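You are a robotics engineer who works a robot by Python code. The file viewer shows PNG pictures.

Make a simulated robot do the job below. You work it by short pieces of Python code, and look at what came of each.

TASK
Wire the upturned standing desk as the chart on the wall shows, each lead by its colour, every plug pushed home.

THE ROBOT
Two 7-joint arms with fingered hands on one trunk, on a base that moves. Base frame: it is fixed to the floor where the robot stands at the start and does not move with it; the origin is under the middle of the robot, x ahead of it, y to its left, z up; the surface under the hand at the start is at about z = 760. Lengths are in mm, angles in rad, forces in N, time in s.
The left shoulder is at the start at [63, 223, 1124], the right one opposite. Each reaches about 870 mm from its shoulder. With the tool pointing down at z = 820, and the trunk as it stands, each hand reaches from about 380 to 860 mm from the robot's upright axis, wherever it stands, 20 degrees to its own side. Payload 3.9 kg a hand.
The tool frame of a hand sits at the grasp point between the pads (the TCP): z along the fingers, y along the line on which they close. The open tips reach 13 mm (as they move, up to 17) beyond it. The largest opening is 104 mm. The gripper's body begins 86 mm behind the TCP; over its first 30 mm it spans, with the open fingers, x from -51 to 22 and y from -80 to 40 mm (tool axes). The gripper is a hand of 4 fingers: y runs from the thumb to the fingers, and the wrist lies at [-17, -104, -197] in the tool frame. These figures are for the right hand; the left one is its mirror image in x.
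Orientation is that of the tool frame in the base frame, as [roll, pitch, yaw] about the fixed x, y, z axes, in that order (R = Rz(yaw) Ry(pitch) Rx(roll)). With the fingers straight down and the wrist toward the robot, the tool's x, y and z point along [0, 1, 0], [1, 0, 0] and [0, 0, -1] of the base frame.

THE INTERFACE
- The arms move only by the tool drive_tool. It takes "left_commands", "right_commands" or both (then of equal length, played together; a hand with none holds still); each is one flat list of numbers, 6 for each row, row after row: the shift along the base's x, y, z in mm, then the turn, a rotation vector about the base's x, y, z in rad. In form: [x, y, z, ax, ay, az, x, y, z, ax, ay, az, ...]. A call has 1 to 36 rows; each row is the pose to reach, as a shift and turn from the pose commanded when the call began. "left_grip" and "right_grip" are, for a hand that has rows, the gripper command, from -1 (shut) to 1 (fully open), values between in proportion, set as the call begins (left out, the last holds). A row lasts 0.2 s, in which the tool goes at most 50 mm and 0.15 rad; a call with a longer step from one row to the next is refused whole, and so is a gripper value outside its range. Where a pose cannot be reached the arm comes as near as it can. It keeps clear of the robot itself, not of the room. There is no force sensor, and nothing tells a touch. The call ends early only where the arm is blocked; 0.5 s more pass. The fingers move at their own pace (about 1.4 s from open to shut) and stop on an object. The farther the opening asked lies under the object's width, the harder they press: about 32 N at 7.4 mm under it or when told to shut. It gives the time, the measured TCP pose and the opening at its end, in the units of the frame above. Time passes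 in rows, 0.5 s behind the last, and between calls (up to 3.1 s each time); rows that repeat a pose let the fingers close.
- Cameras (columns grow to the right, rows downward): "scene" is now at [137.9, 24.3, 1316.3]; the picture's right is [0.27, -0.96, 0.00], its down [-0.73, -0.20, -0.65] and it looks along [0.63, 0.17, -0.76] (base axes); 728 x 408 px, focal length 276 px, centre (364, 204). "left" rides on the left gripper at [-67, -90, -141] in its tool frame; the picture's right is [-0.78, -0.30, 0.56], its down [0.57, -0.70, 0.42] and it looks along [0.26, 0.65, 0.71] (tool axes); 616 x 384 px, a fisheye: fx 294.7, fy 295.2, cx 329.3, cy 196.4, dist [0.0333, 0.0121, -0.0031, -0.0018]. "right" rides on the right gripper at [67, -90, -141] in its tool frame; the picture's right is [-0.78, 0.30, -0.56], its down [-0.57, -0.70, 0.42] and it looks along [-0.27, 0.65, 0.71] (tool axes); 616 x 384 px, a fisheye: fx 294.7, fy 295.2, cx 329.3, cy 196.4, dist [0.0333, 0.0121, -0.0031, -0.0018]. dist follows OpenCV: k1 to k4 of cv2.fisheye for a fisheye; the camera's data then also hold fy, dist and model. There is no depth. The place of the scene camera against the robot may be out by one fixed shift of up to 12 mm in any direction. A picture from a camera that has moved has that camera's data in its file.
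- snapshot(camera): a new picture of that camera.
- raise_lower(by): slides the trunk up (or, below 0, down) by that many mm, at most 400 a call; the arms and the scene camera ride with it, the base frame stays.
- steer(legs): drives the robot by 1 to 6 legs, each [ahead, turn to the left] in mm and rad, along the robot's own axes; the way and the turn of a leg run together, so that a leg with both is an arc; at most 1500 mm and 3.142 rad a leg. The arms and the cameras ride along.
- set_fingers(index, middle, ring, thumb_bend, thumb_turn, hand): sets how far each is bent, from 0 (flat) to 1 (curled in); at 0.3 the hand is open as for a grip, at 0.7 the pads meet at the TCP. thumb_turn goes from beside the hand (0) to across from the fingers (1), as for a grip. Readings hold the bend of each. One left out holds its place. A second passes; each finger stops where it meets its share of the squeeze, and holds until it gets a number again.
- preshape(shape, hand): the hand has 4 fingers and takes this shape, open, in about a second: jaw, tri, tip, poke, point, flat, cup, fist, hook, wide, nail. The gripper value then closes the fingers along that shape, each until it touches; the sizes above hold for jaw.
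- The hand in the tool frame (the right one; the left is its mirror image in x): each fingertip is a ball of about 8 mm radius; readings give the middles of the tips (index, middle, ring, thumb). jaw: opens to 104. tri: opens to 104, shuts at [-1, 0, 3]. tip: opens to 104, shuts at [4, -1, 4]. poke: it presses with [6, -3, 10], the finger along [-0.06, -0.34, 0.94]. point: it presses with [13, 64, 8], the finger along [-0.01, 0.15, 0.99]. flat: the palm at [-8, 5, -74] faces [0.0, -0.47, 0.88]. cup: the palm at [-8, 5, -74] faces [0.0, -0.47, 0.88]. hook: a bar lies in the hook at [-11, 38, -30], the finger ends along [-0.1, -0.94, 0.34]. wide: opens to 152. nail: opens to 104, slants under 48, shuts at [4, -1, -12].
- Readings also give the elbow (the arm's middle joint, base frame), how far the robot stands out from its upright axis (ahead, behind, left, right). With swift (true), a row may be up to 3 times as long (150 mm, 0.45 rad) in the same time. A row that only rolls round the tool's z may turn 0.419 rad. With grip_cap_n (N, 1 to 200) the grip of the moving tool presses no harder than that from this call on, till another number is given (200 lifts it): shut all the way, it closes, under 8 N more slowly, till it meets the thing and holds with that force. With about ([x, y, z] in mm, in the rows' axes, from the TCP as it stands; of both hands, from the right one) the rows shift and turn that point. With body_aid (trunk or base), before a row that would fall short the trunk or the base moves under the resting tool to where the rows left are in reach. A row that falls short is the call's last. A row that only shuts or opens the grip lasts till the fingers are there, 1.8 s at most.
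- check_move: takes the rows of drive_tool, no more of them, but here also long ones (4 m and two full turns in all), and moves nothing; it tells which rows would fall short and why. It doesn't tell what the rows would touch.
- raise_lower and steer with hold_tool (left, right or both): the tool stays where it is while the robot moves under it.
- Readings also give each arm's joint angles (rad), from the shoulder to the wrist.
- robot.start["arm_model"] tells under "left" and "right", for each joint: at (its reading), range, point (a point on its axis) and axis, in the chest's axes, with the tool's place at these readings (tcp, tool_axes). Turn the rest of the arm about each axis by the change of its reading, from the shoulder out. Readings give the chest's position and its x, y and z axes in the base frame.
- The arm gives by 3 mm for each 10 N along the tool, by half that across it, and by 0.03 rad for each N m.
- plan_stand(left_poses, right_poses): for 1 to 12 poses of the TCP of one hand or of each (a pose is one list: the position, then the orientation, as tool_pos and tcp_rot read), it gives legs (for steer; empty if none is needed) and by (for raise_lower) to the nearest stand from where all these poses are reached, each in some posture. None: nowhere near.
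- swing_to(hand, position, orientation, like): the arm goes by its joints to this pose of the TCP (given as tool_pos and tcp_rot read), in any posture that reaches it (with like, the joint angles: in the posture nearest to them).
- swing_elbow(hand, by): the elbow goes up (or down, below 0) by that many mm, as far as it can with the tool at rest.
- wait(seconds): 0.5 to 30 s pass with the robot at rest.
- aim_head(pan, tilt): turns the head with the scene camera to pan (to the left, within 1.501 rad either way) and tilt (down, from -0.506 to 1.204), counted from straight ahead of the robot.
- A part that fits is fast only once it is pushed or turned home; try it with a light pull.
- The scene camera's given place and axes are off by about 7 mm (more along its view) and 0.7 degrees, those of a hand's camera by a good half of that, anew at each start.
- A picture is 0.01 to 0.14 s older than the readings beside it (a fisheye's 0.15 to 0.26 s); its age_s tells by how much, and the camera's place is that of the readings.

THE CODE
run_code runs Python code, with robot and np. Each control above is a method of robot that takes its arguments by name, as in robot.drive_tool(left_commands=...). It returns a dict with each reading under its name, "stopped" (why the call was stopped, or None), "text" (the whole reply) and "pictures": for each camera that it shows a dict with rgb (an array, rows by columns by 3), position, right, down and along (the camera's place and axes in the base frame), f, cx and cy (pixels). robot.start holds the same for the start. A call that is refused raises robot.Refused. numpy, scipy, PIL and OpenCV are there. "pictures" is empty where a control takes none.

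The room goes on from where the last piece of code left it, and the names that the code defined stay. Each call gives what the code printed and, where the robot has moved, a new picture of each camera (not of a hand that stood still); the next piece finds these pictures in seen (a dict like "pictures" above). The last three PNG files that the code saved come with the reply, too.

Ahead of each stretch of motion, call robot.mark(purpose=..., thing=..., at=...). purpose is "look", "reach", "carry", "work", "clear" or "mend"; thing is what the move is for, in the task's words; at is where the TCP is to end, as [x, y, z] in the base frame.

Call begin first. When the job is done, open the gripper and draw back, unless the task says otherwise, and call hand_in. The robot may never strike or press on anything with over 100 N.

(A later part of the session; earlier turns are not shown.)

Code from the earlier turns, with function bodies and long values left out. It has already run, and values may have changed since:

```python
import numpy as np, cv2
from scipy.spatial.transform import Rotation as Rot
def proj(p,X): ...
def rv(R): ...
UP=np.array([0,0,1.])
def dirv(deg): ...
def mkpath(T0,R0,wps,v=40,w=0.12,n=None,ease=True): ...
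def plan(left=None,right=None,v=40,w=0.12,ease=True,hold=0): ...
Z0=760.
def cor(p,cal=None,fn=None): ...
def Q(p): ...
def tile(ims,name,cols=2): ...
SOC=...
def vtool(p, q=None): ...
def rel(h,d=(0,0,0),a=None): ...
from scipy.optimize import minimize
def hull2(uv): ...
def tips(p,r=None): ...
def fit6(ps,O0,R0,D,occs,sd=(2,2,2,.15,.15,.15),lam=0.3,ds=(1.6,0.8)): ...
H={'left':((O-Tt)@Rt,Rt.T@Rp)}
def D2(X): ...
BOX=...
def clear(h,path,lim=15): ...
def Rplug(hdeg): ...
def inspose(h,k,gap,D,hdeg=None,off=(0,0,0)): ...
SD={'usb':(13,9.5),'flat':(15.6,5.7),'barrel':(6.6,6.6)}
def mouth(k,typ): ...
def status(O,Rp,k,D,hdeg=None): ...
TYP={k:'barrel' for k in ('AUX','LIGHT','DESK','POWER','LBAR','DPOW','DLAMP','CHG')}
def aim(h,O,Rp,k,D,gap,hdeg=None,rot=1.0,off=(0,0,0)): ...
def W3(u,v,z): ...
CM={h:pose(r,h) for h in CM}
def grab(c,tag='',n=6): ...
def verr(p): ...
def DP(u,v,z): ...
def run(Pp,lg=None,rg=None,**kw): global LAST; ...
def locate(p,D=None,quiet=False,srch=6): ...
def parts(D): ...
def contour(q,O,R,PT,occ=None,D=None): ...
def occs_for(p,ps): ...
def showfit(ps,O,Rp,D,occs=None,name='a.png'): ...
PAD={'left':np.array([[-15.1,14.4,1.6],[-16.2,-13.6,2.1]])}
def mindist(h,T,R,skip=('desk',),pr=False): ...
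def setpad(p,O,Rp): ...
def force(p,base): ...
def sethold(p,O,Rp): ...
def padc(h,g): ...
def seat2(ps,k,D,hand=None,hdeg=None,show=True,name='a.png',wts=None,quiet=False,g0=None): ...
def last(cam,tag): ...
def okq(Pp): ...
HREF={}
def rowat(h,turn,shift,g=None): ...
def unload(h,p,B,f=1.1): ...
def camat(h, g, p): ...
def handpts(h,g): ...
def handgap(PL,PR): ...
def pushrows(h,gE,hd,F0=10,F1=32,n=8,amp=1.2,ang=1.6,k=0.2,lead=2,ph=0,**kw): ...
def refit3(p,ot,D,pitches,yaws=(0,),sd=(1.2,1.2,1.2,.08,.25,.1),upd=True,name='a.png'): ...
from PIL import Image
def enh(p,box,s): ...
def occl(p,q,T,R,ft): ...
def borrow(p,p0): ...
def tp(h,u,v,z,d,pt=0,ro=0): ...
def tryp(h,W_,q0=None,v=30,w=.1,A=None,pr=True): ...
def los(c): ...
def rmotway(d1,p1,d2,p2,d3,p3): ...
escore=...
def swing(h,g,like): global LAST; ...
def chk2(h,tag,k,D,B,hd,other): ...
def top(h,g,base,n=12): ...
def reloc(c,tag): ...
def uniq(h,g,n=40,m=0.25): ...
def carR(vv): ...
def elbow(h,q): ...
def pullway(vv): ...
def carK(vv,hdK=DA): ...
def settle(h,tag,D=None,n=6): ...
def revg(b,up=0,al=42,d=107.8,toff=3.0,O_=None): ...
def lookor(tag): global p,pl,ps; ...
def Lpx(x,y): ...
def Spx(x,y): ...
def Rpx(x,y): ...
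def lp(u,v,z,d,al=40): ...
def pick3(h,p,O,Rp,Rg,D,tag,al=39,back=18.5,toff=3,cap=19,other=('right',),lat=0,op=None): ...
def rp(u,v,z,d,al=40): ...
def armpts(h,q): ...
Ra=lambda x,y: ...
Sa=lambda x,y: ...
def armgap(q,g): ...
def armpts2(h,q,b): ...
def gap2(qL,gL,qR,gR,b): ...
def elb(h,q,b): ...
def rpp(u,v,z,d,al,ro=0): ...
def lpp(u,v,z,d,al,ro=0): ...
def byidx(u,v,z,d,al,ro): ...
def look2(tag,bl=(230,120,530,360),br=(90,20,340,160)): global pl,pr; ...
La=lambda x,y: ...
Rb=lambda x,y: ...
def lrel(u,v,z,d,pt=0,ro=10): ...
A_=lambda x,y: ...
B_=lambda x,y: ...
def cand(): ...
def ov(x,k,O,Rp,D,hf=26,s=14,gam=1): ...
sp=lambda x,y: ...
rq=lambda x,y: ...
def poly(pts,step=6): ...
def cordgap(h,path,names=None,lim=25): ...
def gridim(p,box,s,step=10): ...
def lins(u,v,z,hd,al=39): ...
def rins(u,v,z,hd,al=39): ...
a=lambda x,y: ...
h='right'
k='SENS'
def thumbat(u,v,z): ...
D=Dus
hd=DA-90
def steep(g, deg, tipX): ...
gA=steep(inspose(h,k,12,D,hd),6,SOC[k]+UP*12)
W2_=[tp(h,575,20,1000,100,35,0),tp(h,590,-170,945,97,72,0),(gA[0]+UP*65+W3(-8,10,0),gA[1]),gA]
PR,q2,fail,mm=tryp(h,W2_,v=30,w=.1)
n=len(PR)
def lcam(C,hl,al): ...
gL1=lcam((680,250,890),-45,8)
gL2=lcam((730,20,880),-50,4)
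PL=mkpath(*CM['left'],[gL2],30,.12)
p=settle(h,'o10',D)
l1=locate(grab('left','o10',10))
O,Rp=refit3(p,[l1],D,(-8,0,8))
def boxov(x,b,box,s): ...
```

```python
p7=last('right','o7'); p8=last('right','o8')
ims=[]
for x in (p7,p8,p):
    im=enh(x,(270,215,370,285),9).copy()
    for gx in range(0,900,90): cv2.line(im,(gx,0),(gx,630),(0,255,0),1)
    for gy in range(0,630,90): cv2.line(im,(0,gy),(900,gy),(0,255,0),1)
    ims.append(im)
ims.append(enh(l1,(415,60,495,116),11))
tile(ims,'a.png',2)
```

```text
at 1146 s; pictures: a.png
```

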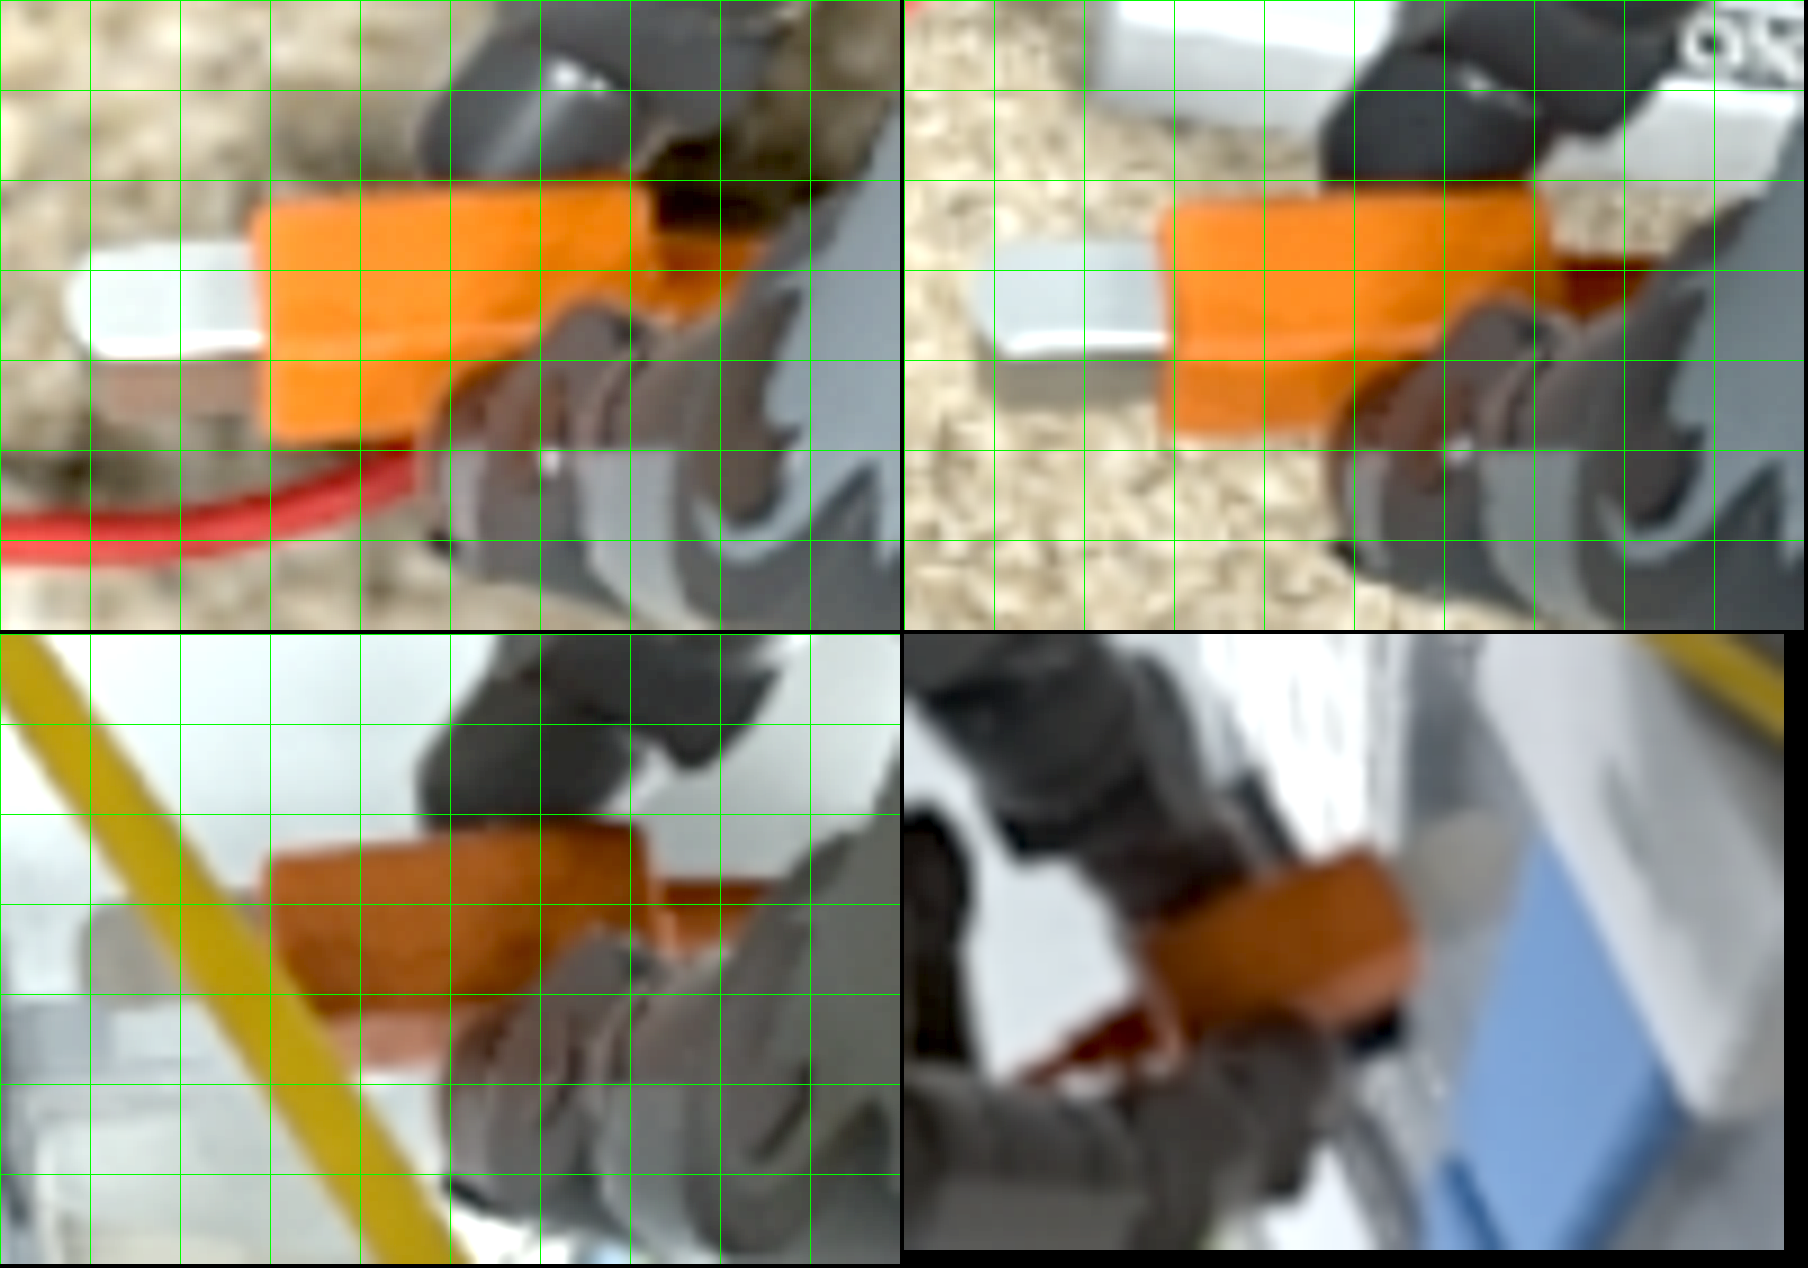

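```python
HREF[h]=H[h]; setpad(p,O,Rp)
g=steep(aim(h,O,Rp,k,D,3,hd),4,SOC[k]+UP*3); off=vtool(p)[0]-CM[h][0]
print(D2(g[0]-CM[h][0]),np.degrees(D2(rv(g[1]@CM[h][1].T))),mindist(h,g[0]+off,g[1]),D2(handpts(h,(g[0]+off,g[1]))[0][0]))
assert mindist(h,g[0]+off,g[1])[0]>8
robot.mark(purpose='carry',thing='orange plug to SENSOR',at=[float(x) for x in g[0]-UP*3])
run(plan(right=[g],v=4,w=.025)); LAST=robot.wait(seconds=0.5)
p=settle(h,'o11',D,10); l1=locate(grab('left','o11',12))
O,Rp=refit3(p,[l1],D,(-8,0,8),sd=(1.5,1.5,2,.1,.25,.1)); status(O,Rp,k,D,hd)
def ov2(x,hf,s):
    a,b_=ov(x,k,O,Rp,D,hf,s); q=Q(x); c=proj(q,SOC[k]+UP*6).round().astype(int); o=np.array((c[0]-hf,c[1]-hf))
    P_,N,W=contour(q,O,Rp,parts(D),None)
    for u in P_: u=(u+.5-o)*s; cv2.circle(b_,(int(u[0]),int(u[1])),1,(255,0,255),-1)
    return [a,b_]
tile(ov2(p,26,12)+ov2(l1,17,18),'b.png',2)
```

```text
PAD [[-17.73  -9.69   3.39]
 [-17.96  12.8    3.34]]
[ 3.05  4.68 -9.78] [-3.49  1.57 -4.01] (14.7, 'cam', 'desk') [ 574.31 -123.7   800.86]
right pos [ 672.3 -219.2  834.1] err [-0.35  1.64 -0.37] rot err mrad [1. 6. 2.] open 1.8 idx [6.8 9.3 3.9] thumb [ -4.1 -12.3   2.5] elbow [366.6, -226.5, 1131.9] q [1.393, 0.567, -2.187, 1.583, 0.089, -1.651, 1.627] chest z 1165.2
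locate right 0 med px 0.0 {} dev [0. 0. 0. 0. 0. 0.] sd [1.2 1.2 1.2]
vis-cmd (u,v,z) [-1.87  0.7   2.8 ] rot mrad [3.6 5.  3.4]
locate left 0 med px 0.0 0 dev [0. 0. 0. 0. 0. 0.] sd [1.2 1.2 1.2]
50.8 [2. 3. 4.] [array([-19.1,  -9.6,   2.9]), array([-17. ,  14.5,   2.5])]
50.3 [3. 9. 3.] [array([-18.9,  -9.6,   1.6]), array([-17. ,  14.6,   1. ])]
50.3 [1. 2. 3.] [array([-18.9, -10.1,   3.1]), array([-17.3,  14.1,   2.9])]
O [ 671.74 -224.65  815.9 ] desk [ 637.59 -308.52  815.9 ] dir 166.9 pitch(nose down) 85.4 roll 71.7
tip - socket (u,v,z) [0.19 0.17 5.76] tilt about (u,v,z) deg [ 1.51  4.29 -2.09]
at 1148 s; pictures: scene, right, a.png, b.png
```

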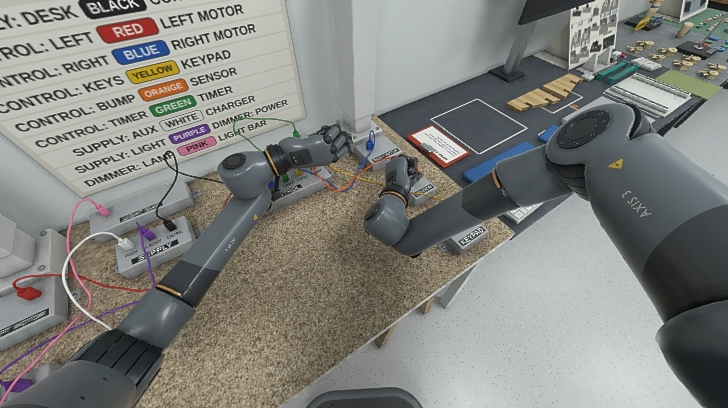

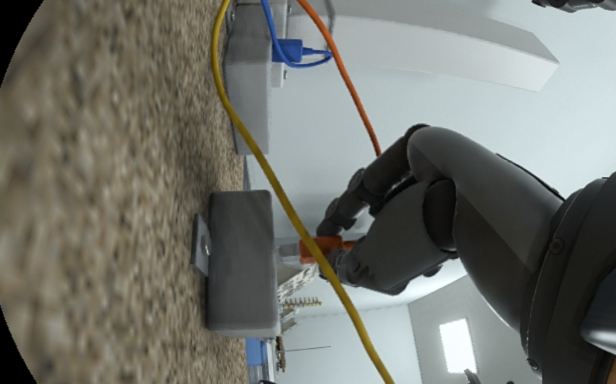

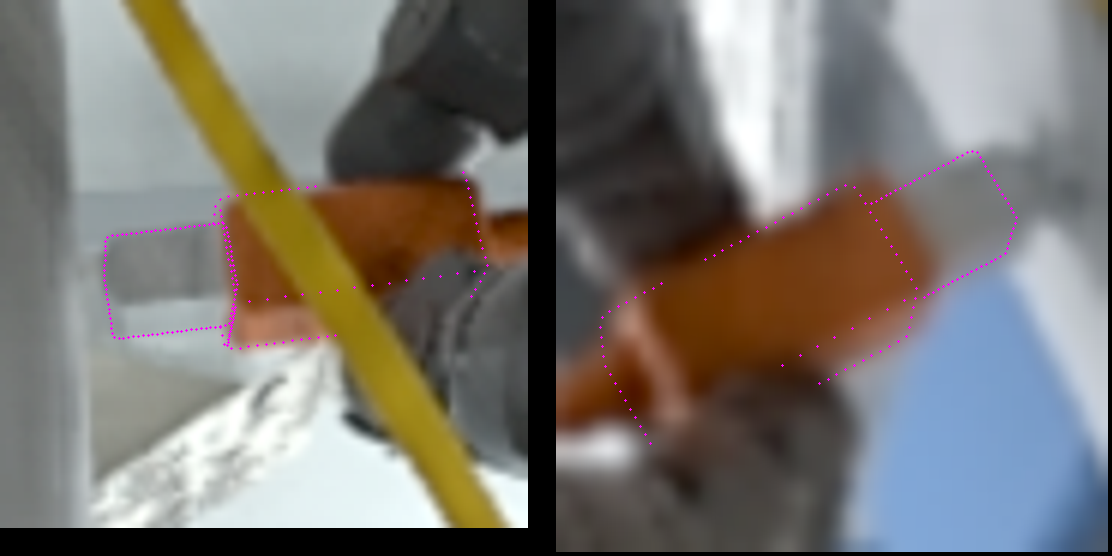

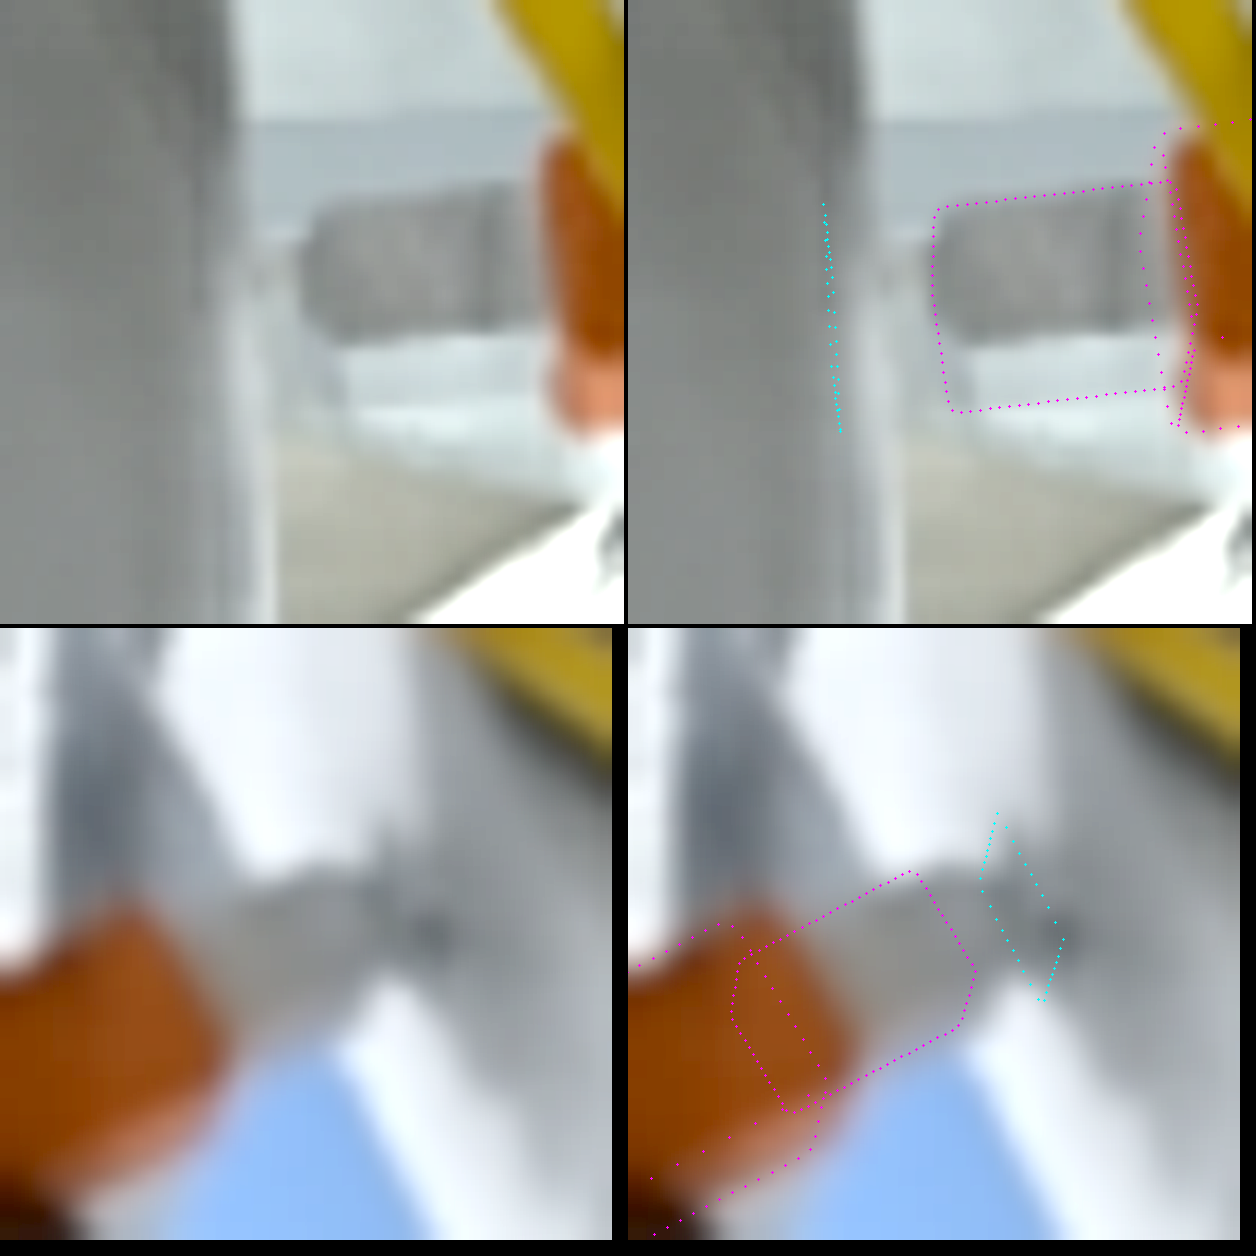

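```python
print(SD)
p10=last('right','o10'); l10=last('left','o10'); borrow(l1,l10); borrow(p,p10); verr(p)
print(np.abs(l1['position']-l10['position']).max())
```

```text
{'usb': (12.8, 8.8), 'flat': (15.6, 5.7), 'barrel': (6.6, 6.6)}
vis-cmd (u,v,z) [-1.32 -0.12  2.05] rot mrad [2.7 6.2 5.5]
0.10000000000002274
at 1148 s; pictures: none, as the robot has not moved
```

```python
sph=np.array([[np.cos(a)*np.cos(e),np.sin(a)*np.cos(e),np.sin(e)] for a in np.radians(np.arange(0,360,15)) for e in np.radians(np.arange(-90,91,15))])
def bpts(b):
    u0,u1,v0,v1,r=b; C=np.array([DP(u,v,z) for u in (u0+r,u1-r) for v in (v0+r,v1-r) for z in (Z0+r,798.38-r)]); return (C[:,None]+sph[None]*r).reshape(-1,3)
def bcont(q,b,n=240):
    poly=hull2(proj(q,bpts(b))); e=np.roll(poly,-1,0)-poly; L=np.linalg.norm(e,axis=1); S=np.r_[0,np.cumsum(L)]
    s=(np.arange(n)+.5)/n*S[-1]; i=np.clip(np.searchsorted(S,s)-1,0,len(L)-1)
    return poly[i]+e[i]*((s-S[i])/(L[i]+1e-9))[:,None],np.c_[e[i,1],-e[i,0]]/(L[i,None]+1e-9),np.ones(n)
s8=last('scene','o8'); l9=last('left','o9'); pics=[p10,l10,l9,s8]; qs=[Q(x) for x in pics]
def fb(b,d): return -sum(w*escore(x,*bcont(q,b),d) for w,x,q in zip((1,1,.5,.5),pics,qs))
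b=np.array([590,658,-343,-270,4.])
for d in (2.5,1.4,.8): b=minimize(fb,b,args=(d,),method='Nelder-Mead',options=dict(initial_simplex=np.r_[[b],b+np.eye(5)*d],xatol=.03,fatol=.003,maxfev=500)).x
print(b,-fb(b,.8)); SB=b
def showb(x,b,box,s):
    im=enh(x,box,s).copy()
    for u in bcont(Q(x),b)[0]: u=(u+.5-box[:2])*s; cv2.circle(im,(int(u[0]),int(u[1])),1,(255,0,255),-1)
    return im
tile([showb(p10,b,np.array((170,170,300,350)),5),showb(l10,b,np.array((450,5,540,115)),8)],'a.png',2)
```

```text
[ 586.95  661.9  -346.12 -270.52    4.54] 143.94835248712386
at 1148 s; pictures: a.png
```

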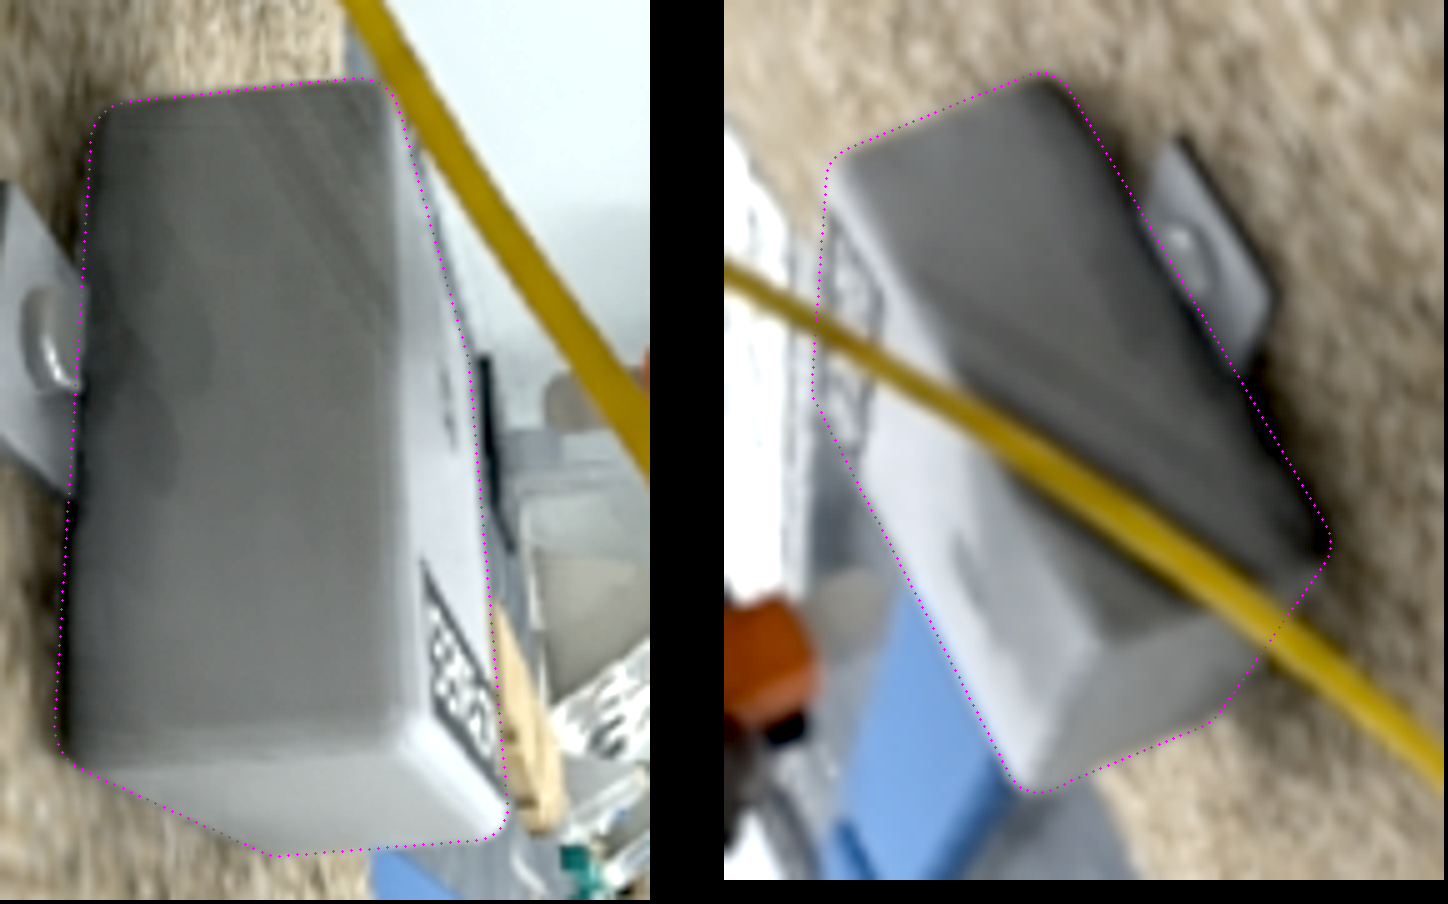

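```python
def boxloc(x,f0,b=None,pr=True):
    b=SB if b is None else b; sc=np.array([1,1,1,1e-3,1e-3,1e-3]); sd=np.array([1.2,1.2,1.2,2,2,2])
    def f(y,d): return -escore(x,*bcont(cor(x,None,f0+y*sc),b),d)+0.25*((y/sd)**2).sum()
    y=np.zeros(6)
    for d in (2.5,1.4,.8): y=minimize(f,y,args=(d,),method='Nelder-Mead',options=dict(initial_simplex=np.r_[[y],y+np.eye(6)*d*.6],xatol=.02,fatol=.002,maxfev=600)).x
    x['fn']=f0+y*sc; x['dev']=y
    if pr: print('boxloc',x['cam'],D2(y[:3]).round(2),y[3:].round(1),'score %.1f'%-f(y,.8))
    return x
_=boxloc(dict(p10),np.array(p10['fn'])); _=boxloc(dict(l10),np.array(l10['fn']))
boxloc(p,np.array(p10['fn'])); verr(p)
def ymask(x,c,hf=45):
    a=x['rgb'].astype(float); out=[]
    for yy in range(int(c[1])-hf,int(c[1])+hf,2):
        for xx in range(int(c[0])-hf,int(c[0])+hf,2):
            if 0<=yy<384 and 0<=xx<616:
                r,g,b=a[yy,xx]
                if g>0.7*r and b<0.45*g and r>60: out.append((np.array([xx,yy],float),2.8))
    return out
def jfit(p,l,O0,R0,pitches=(-6,0,6),sd=(2,2,2.5,.1,.2,.1),show=True):
    ps=[p,l]; oc=occs_for(p,ps); oc=[list(o)+ymask(x,proj(Q(x),O0)) for o,x in zip(oc,ps)]; res=[]
    for a in pitches:
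        R1=R0@Rot.from_rotvec(np.radians([0,a,0])).as_matrix(); res.append(fit6(ps,O0-R0[:,0]*10+R1[:,0]*10,R1,D,oc,sd,lam=.15,ds=(1.6,1.0,.7))[::-1])
    res.sort(key=lambda r:-r[0])
    for sc,R_,O_ in res: print(round(sc,1),[((t-O_)@R_).round(1) for t in tips(p,p['r'])[::3]],end=' '); status(O_,R_,k,D,hd)
    if show: showfit(ps,res[0][2],res[0][1],D,oc)
    return res[0][2],res[0][1]
T,R=vtool(p); O,Rp=jfit(p,l1,T+R@HREF[h][0],R@HREF[h][1])
tile(ov2(p,26,12)+ov2(l1,17,18),'b.png',2); Image.fromarray(showb(p,SB,np.array((180,170,310,350)),5)).save('c.png')
```

```text
boxloc right [-0.   -0.04 -0.04] [-0.7  0.2  0.2] score 48.0
boxloc left [-0.18  0.18  0.16] [-0.1  0.  -0.1] score 47.4
boxloc right [-1.1  -0.31 -1.64] [ 1.1 -0.2 -0.3] score 45.0
vis-cmd (u,v,z) [-2.49 -0.49  0.25] rot mrad [3.7 5.9 5.2]
54.4 [array([-18.5, -10.5,   2.9]), array([-17.1,  13.6,   2.1])] tip - socket (u,v,z) [-0.44 -0.56  3.52] tilt about (u,v,z) deg [ 2.03  2.56 -2.63]
54.4 [array([-18.6, -10.5,   2.8]), array([-17.1,  13.7,   2. ])] tip - socket (u,v,z) [-0.53 -0.5   3.48] tilt about (u,v,z) deg [ 1.96  2.77 -2.68]
54.3 [array([-18.5, -10.6,   2.8]), array([-17.2,  13.6,   2. ])] tip - socket (u,v,z) [-0.45 -0.41  3.48] tilt about (u,v,z) deg [ 2.07  2.55 -2.66]
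at 1148 s; pictures: a.png, b.png, c.png
```

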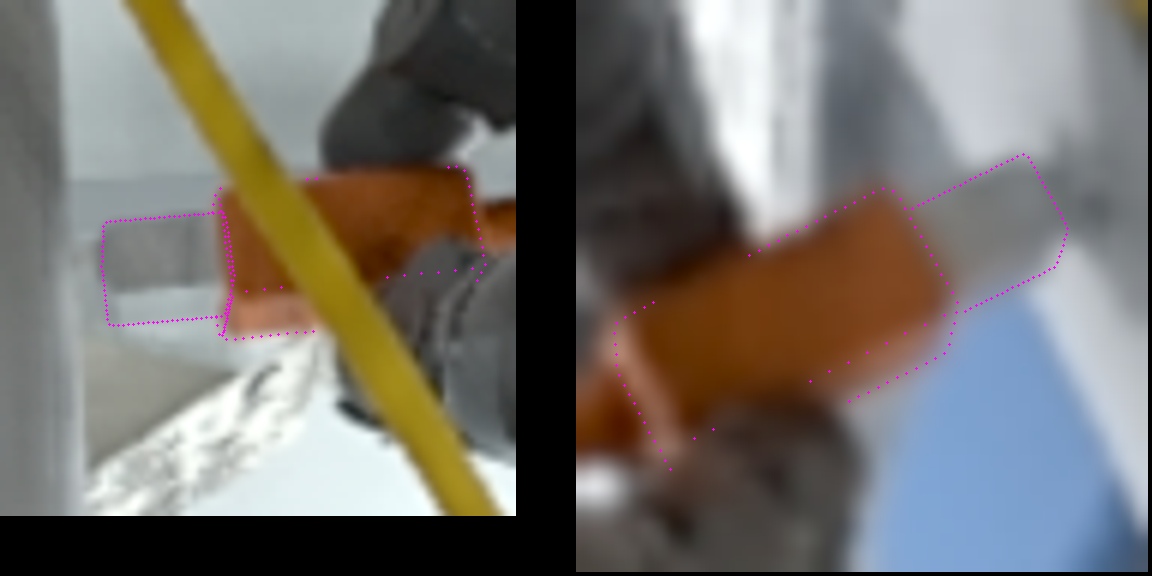

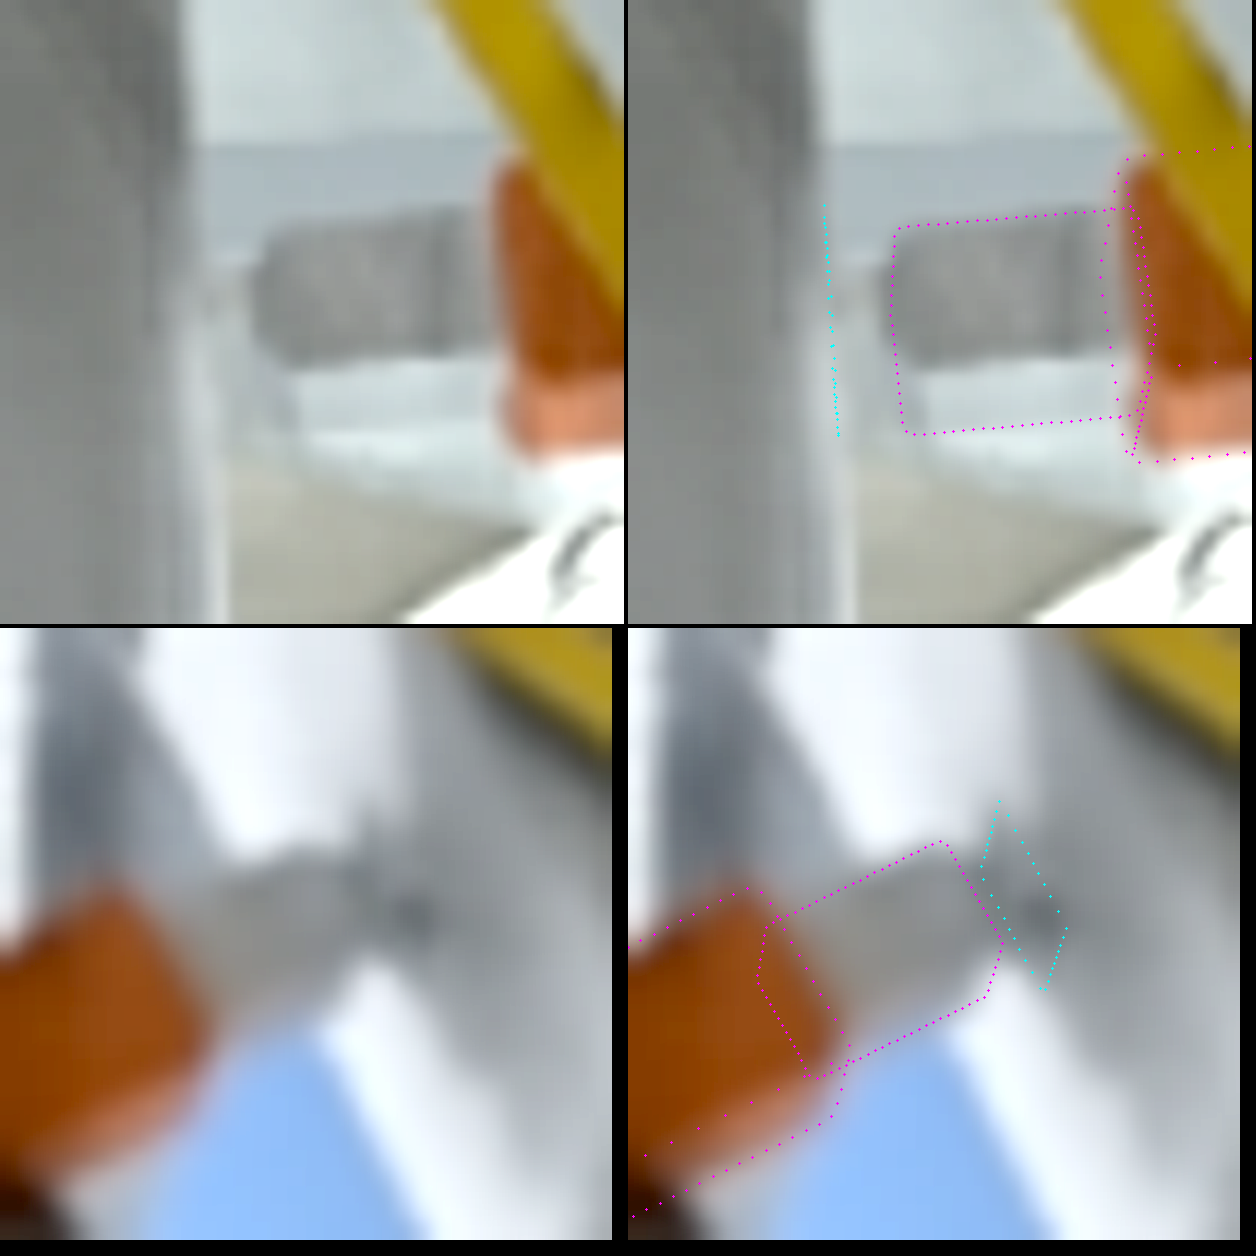

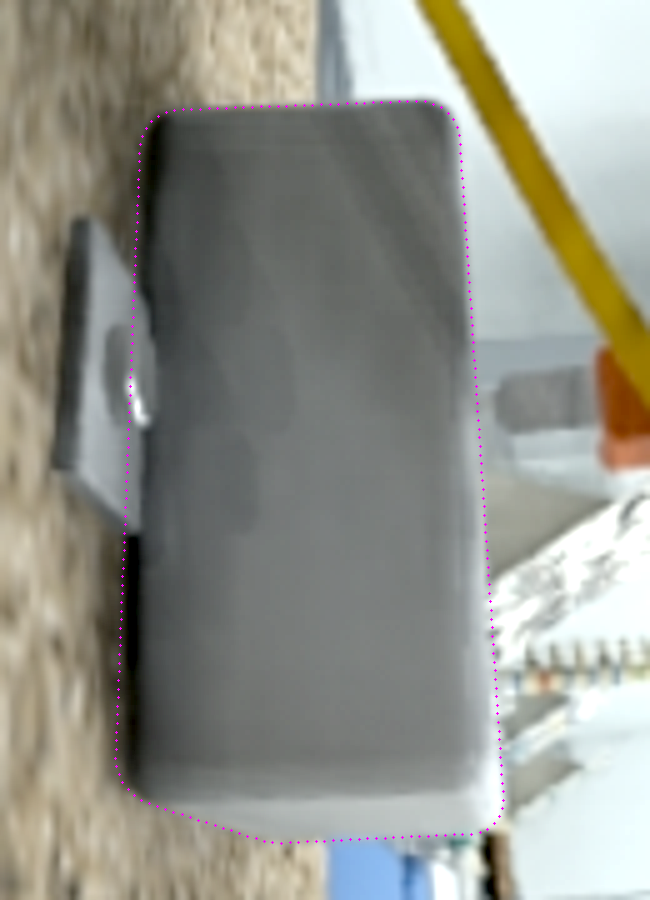

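```python
sethold(p,O,Rp); HREF[h]=H[h]; setpad(p,O,Rp); B=tuple(D2(vtool(p)[0]-p['cm'][0])); pB=p
g1=steep(aim(h,O,Rp,k,D,1.5,hd,rot=.8),2.5,SOC[k]+UP*1.5); g2=(g1[0]-UP*5.5,g1[1]); off=W3(*B)
print(D2(g1[0]-CM[h][0]),np.degrees(D2(rv(g1[1]@CM[h][1].T))),mindist(h,g2[0]+off,g2[1]))
assert mindist(h,g2[0]+off,g2[1])[0]>6
robot.mark(purpose='work',thing='push the orange plug home in SENSOR',at=[float(x) for x in g2[0]-UP*8])
run({h:mkpath(*CM[h],[g1],2,.02,ease=False)+[g1]+mkpath(*g1,[g2],1.5,.02,ease=False)}); LAST=robot.wait(seconds=0.5)
def look(tag):
    x=grab('right',tag,10); boxloc(x,np.array(pB['fn'])); verr(x); l=grab('left',tag,10); borrow(l,l10); force(x,B); return x,l
p,l1=look('o12')
T,R=vtool(p); O,Rp=jfit(p,l1,T+R@HREF[h][0],R@HREF[h][1])
tile(ov2(p,26,12)+ov2(l1,17,18),'b.png',2)
```

```text
PAD [[-18.47 -10.54   2.9 ]
 [-17.13  13.65   2.14]]
[-0.89  0.14 -1.88] [ 0.88 -2.09  2.06] (7.9, 'cam', 'desk')
right pos [ 670.8 -220.4  827.8] err [-0.95  0.41  0.7 ] rot err mrad [-1. -2. -1.] open 1.7 idx [7.2 9.4 5.7] thumb [ -4.2 -10.6   3. ] elbow [362.0, -231.1, 1126.3] q [1.374, 0.578, -2.199, 1.578, 0.031, -1.635, 1.682] chest z 1165.2
boxloc right [-0.27 -0.49  0.79] [ 0.  -0.5  0.3] score 46.3
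vis-cmd (u,v,z) [-2.24  0.88  0.54] rot mrad [ 2.1 -2.7  4.5]
give [0.25 1.37 0.3 ] force on hand (u,v,z) [2. 5. 0.]
56.1 [array([-17.1, -10.4,   3.6]), array([-16.7,  11.7,   1.7])] tip - socket (u,v,z) [ 0.1  -0.33 -2.34] tilt about (u,v,z) deg [1.77 1.9  0.78]
55.9 [array([-17.1, -10.4,   3.5]), array([-16.7,  11.7,   1.7])] tip - socket (u,v,z) [ 0.14 -0.25 -2.29] tilt about (u,v,z) deg [1.81 1.74 0.8 ]
55.5 [array([-17. , -10.6,   2.8]), array([-16.7,  11.5,   1.1])] tip - socket (u,v,z) [ 0.23 -1.   -2.2 ] tilt about (u,v,z) deg [-1.01  1.24  1.02]
at 1150 s; pictures: scene, right, a.png, b.png
```

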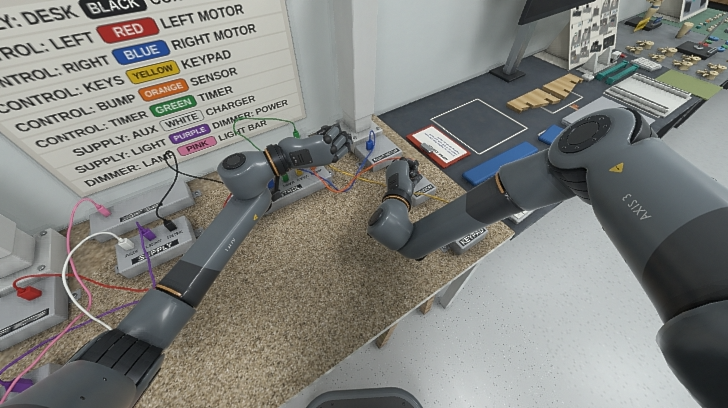

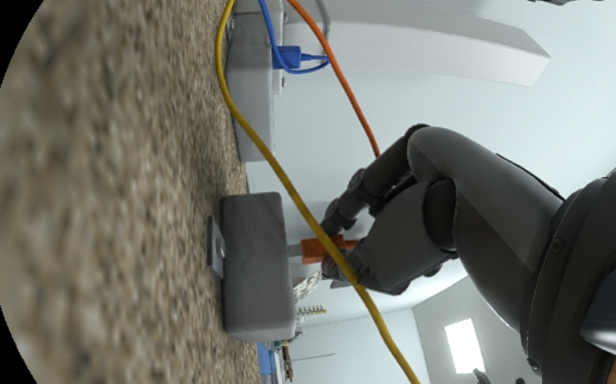

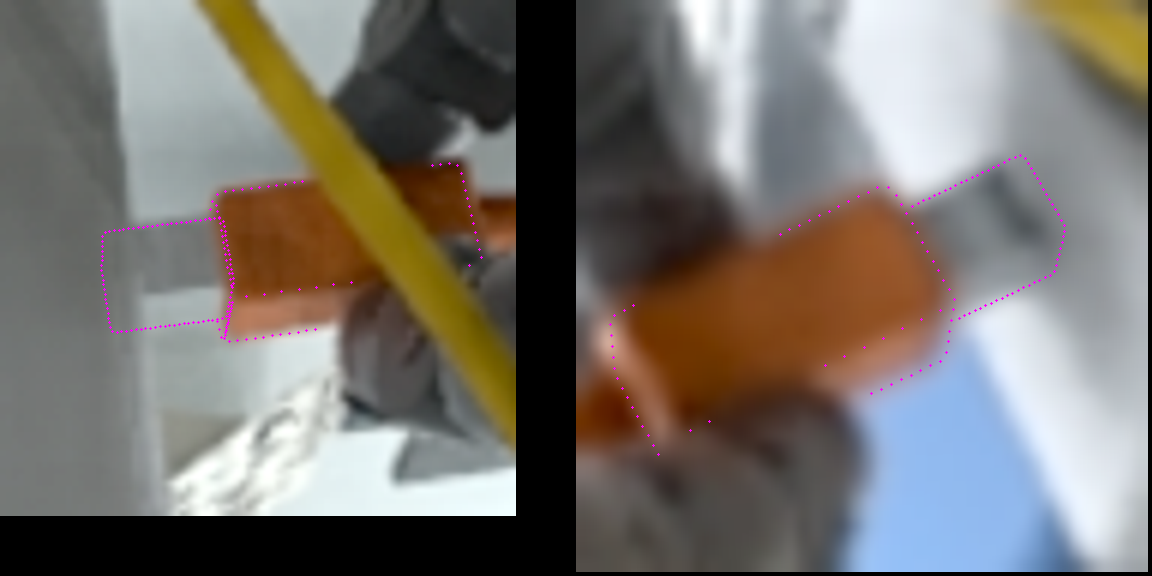

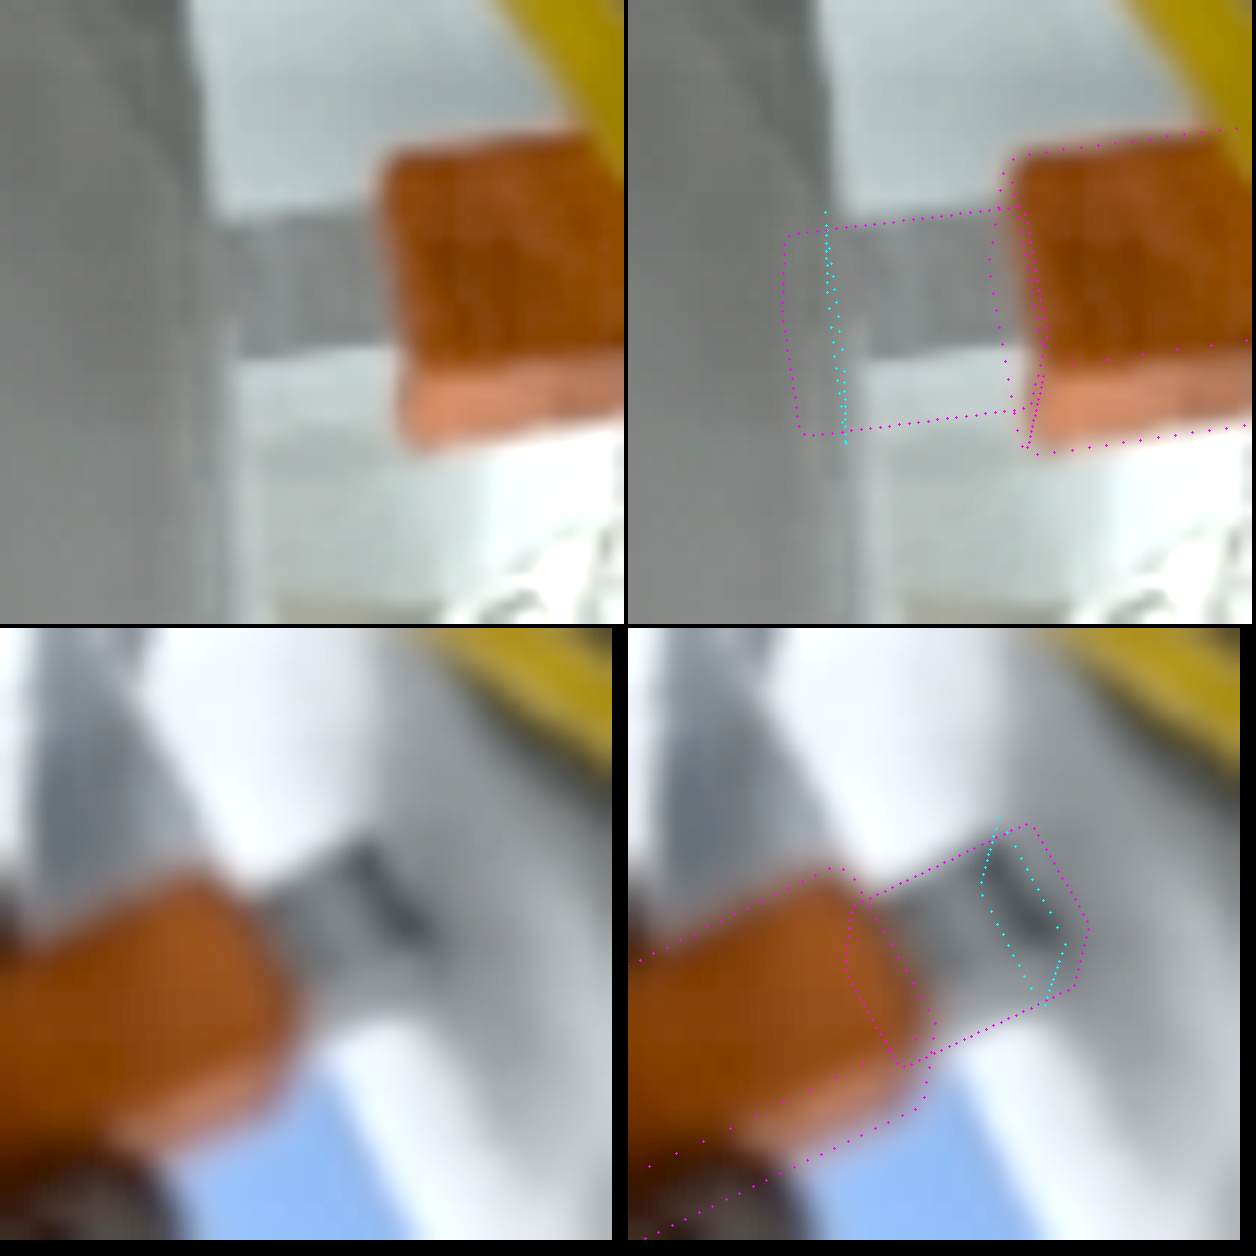

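```python
sethold(p,O,Rp); HREF[h]=H[h]; setpad(p,O,Rp)
T,R=vtool(p); off=T-CM[h][0]; pv=O+Rp@PAD[h].mean(0)-off; print('al',np.degrees(np.arcsin(-R[2,2])).round(1),D2(pv+off-SOC[k]),D2(padc(h,CM[h])-pv))
rows=[]
for i in range(1,9):
    f=i/8; g=steep(CM[h],15*f,pv); rows.append((g[0]+W3(-0.8*f,0.5*f,-3.5*min(1,f*1.6)),g[1]))
print(okq({h:rows}),min(mindist(h,g[0]+off,g[1]) for g in rows))
assert okq({h:rows}) is True
run({h:rows+[rows[-1]]}); LAST=robot.wait(seconds=0.5)
p,l1=look('o13')
T,R=vtool(p); O,Rp=jfit(p,l1,SOC[k]+UP*6.5,Rplug(hd),sd=(3,1,1,.06,.08,.08))
```

```text
PAD [[-17.15 -10.4    3.58]
 [-16.68  11.72   1.75]]
al 26.4 [ 0.36  1.45 26.45] [-0.06  1.81 -2.54]
True (8.8, 'thIP', 'SENSOR')
right pos [ 671.8 -222.9  825.4] err [ 0.8  -1.66  1.1 ] rot err mrad [-5. -9. -2.] open 1.4 idx [7.6 9.1 5.8] thumb [-4.8 -9.4  1.3] elbow [346.1, -256.3, 1150.5] q [1.395, 0.709, -2.122, 1.689, 0.082, -1.457, 1.752] chest z 1165.7
boxloc right [ 0.6  -0.37  1.68] [-0.6 -0.5  0. ] score 47.2
vis-cmd (u,v,z) [-1.61 -1.17  0.99] rot mrad [-5.  -7.2 -1.7]
give [ 0.88 -0.69  0.74] force on hand (u,v,z) [ 6. -4.  5.]
51.7 [array([-14.1, -11.7,   3.5]), array([-17.1,  11.6,   1. ])] tip - socket (u,v,z) [ 0.18 -0.22 -3.54] tilt about (u,v,z) deg [ 3.98  0.05 -0.37]
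51.2 [array([-14.9, -10.7,   1.8]), array([-16.2,  12.7,  -1. ])] tip - socket (u,v,z) [-0.26 -2.33 -3.35] tilt about (u,v,z) deg [-4.24  3.23  0.03]
51.0 [array([-15. , -10.5,   1.6]), array([-15.9,  12.9,  -1.1])] tip - socket (u,v,z) [-0.5  -1.63 -3.29] tilt about (u,v,z) deg [-3.19  4.25 -0.03]
at 1153 s; pictures: scene, right, a.png
```

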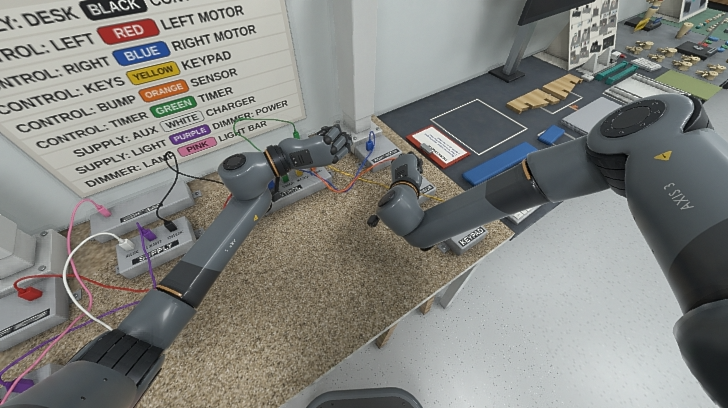

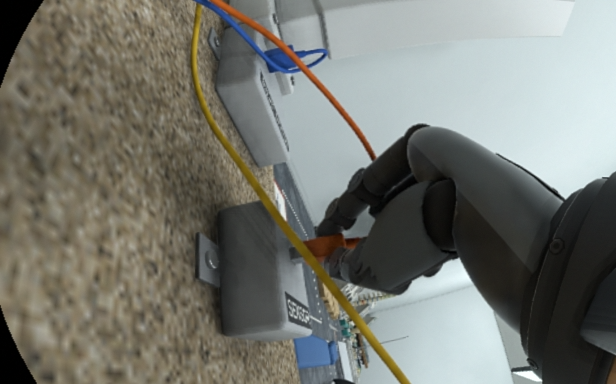

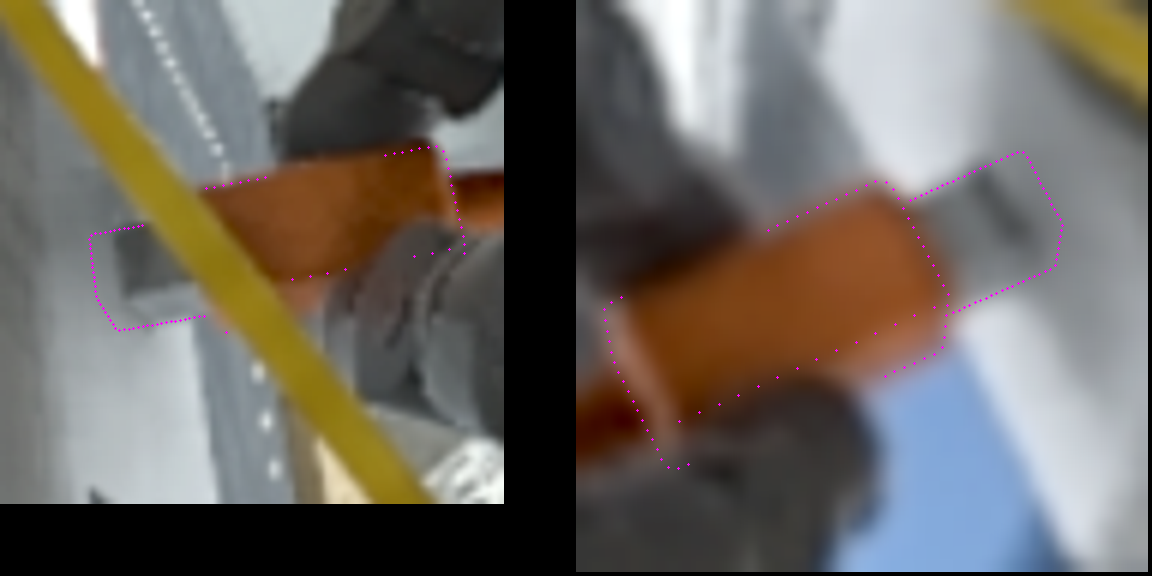

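```python
def seatS(p,l,name='a.png'):
    ps=[p,l]; qs=[Q(x) for x in ps]; oc=occs_for(p,ps) ; oc=[list(o)+ymask(x,proj(Q(x),SOC[k]+UP*15)) for o,x in zip(oc,ps)]
    global occl
    o0=occl; tab={id(x):o for x,o in zip(ps,oc)}; occl=lambda x,*a,**kw:tab[id(x)]
    try: r=seat2(ps,k,D,h,hd,wts=[1,1],name=name)
    finally: occl=o0
    print('pads',[((t-r[0])@r[1]).round(1) for t in tips(p,p['r'])[::3]],[(D2(q)-D2(SOC[k])).round(1) for q in tips(p,p['r'])[::3]]); return r
O,Rp,gap,lean=seatS(p,l1); sethold(p,O,Rp)
gU=unload(h,p,B,0.6); gE=rowat(h,(0,0,0),(-0.4,0.6,-gap),gU)
rows=pushrows(h,gE,hd,F0=6,F1=18,n=8,amp=.9,ang=1.4,lead=3)
print(min(mindist(h,g[0]+W3(*B)+UP*3,g[1]) for g in rows),okq({h:rows}))
run({h:rows},rg=-1,grip_cap_n=25); LAST=robot.wait(seconds=0.5)
p,l1=look('o14'); O,Rp,gap,lean=seatS(p,l1)
```

```text
SENS o13 GAP 7.59 offset [ 0.09 -0.03] lean [5.26 0.21 0.79] score 62
pads [array([-14.7, -11.8,   3.5]), array([-17.7,  11.5,   1.5])] [array([12. ,  1.4, 22.5]), array([-11.4,  -1.2,  25.3])]
(2.9, 'thIP', 'SENSOR') True
right pos [ 671.7 -220.3  819.4] err [2.05 1.9  5.87] rot err mrad [  1. -16.  -1.] open 0.4 idx [8.1 9.8 4.4] thumb [-7.2 -6.   0.1] elbow [346.3, -250.0, 1138.5] q [1.382, 0.689, -2.122, 1.669, 0.084, -1.482, 1.791] chest z 1162.6
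boxloc right [ 0.78 -0.07  0.02] [-0.9  0.2  0.8] score 46.5
vis-cmd (u,v,z) [-0.23  1.22  5.48] rot mrad [ -1.  -13.8  -0.1]
give [2.25 1.7  5.23] force on hand (u,v,z) [17.  0. 25.]
SENS o14 GAP 5.61 offset [ 0.1  -0.04] lean [ 3.31  3.04 -0.08] score 63
pads [array([-12.1, -10.8,   3.8]), array([-15.9,  11.2,   2.5])] [array([12. ,  2.6, 17.3]), array([-9.8,  1.1, 22.2])]
at 1156 s; pictures: scene, right, a.png
```

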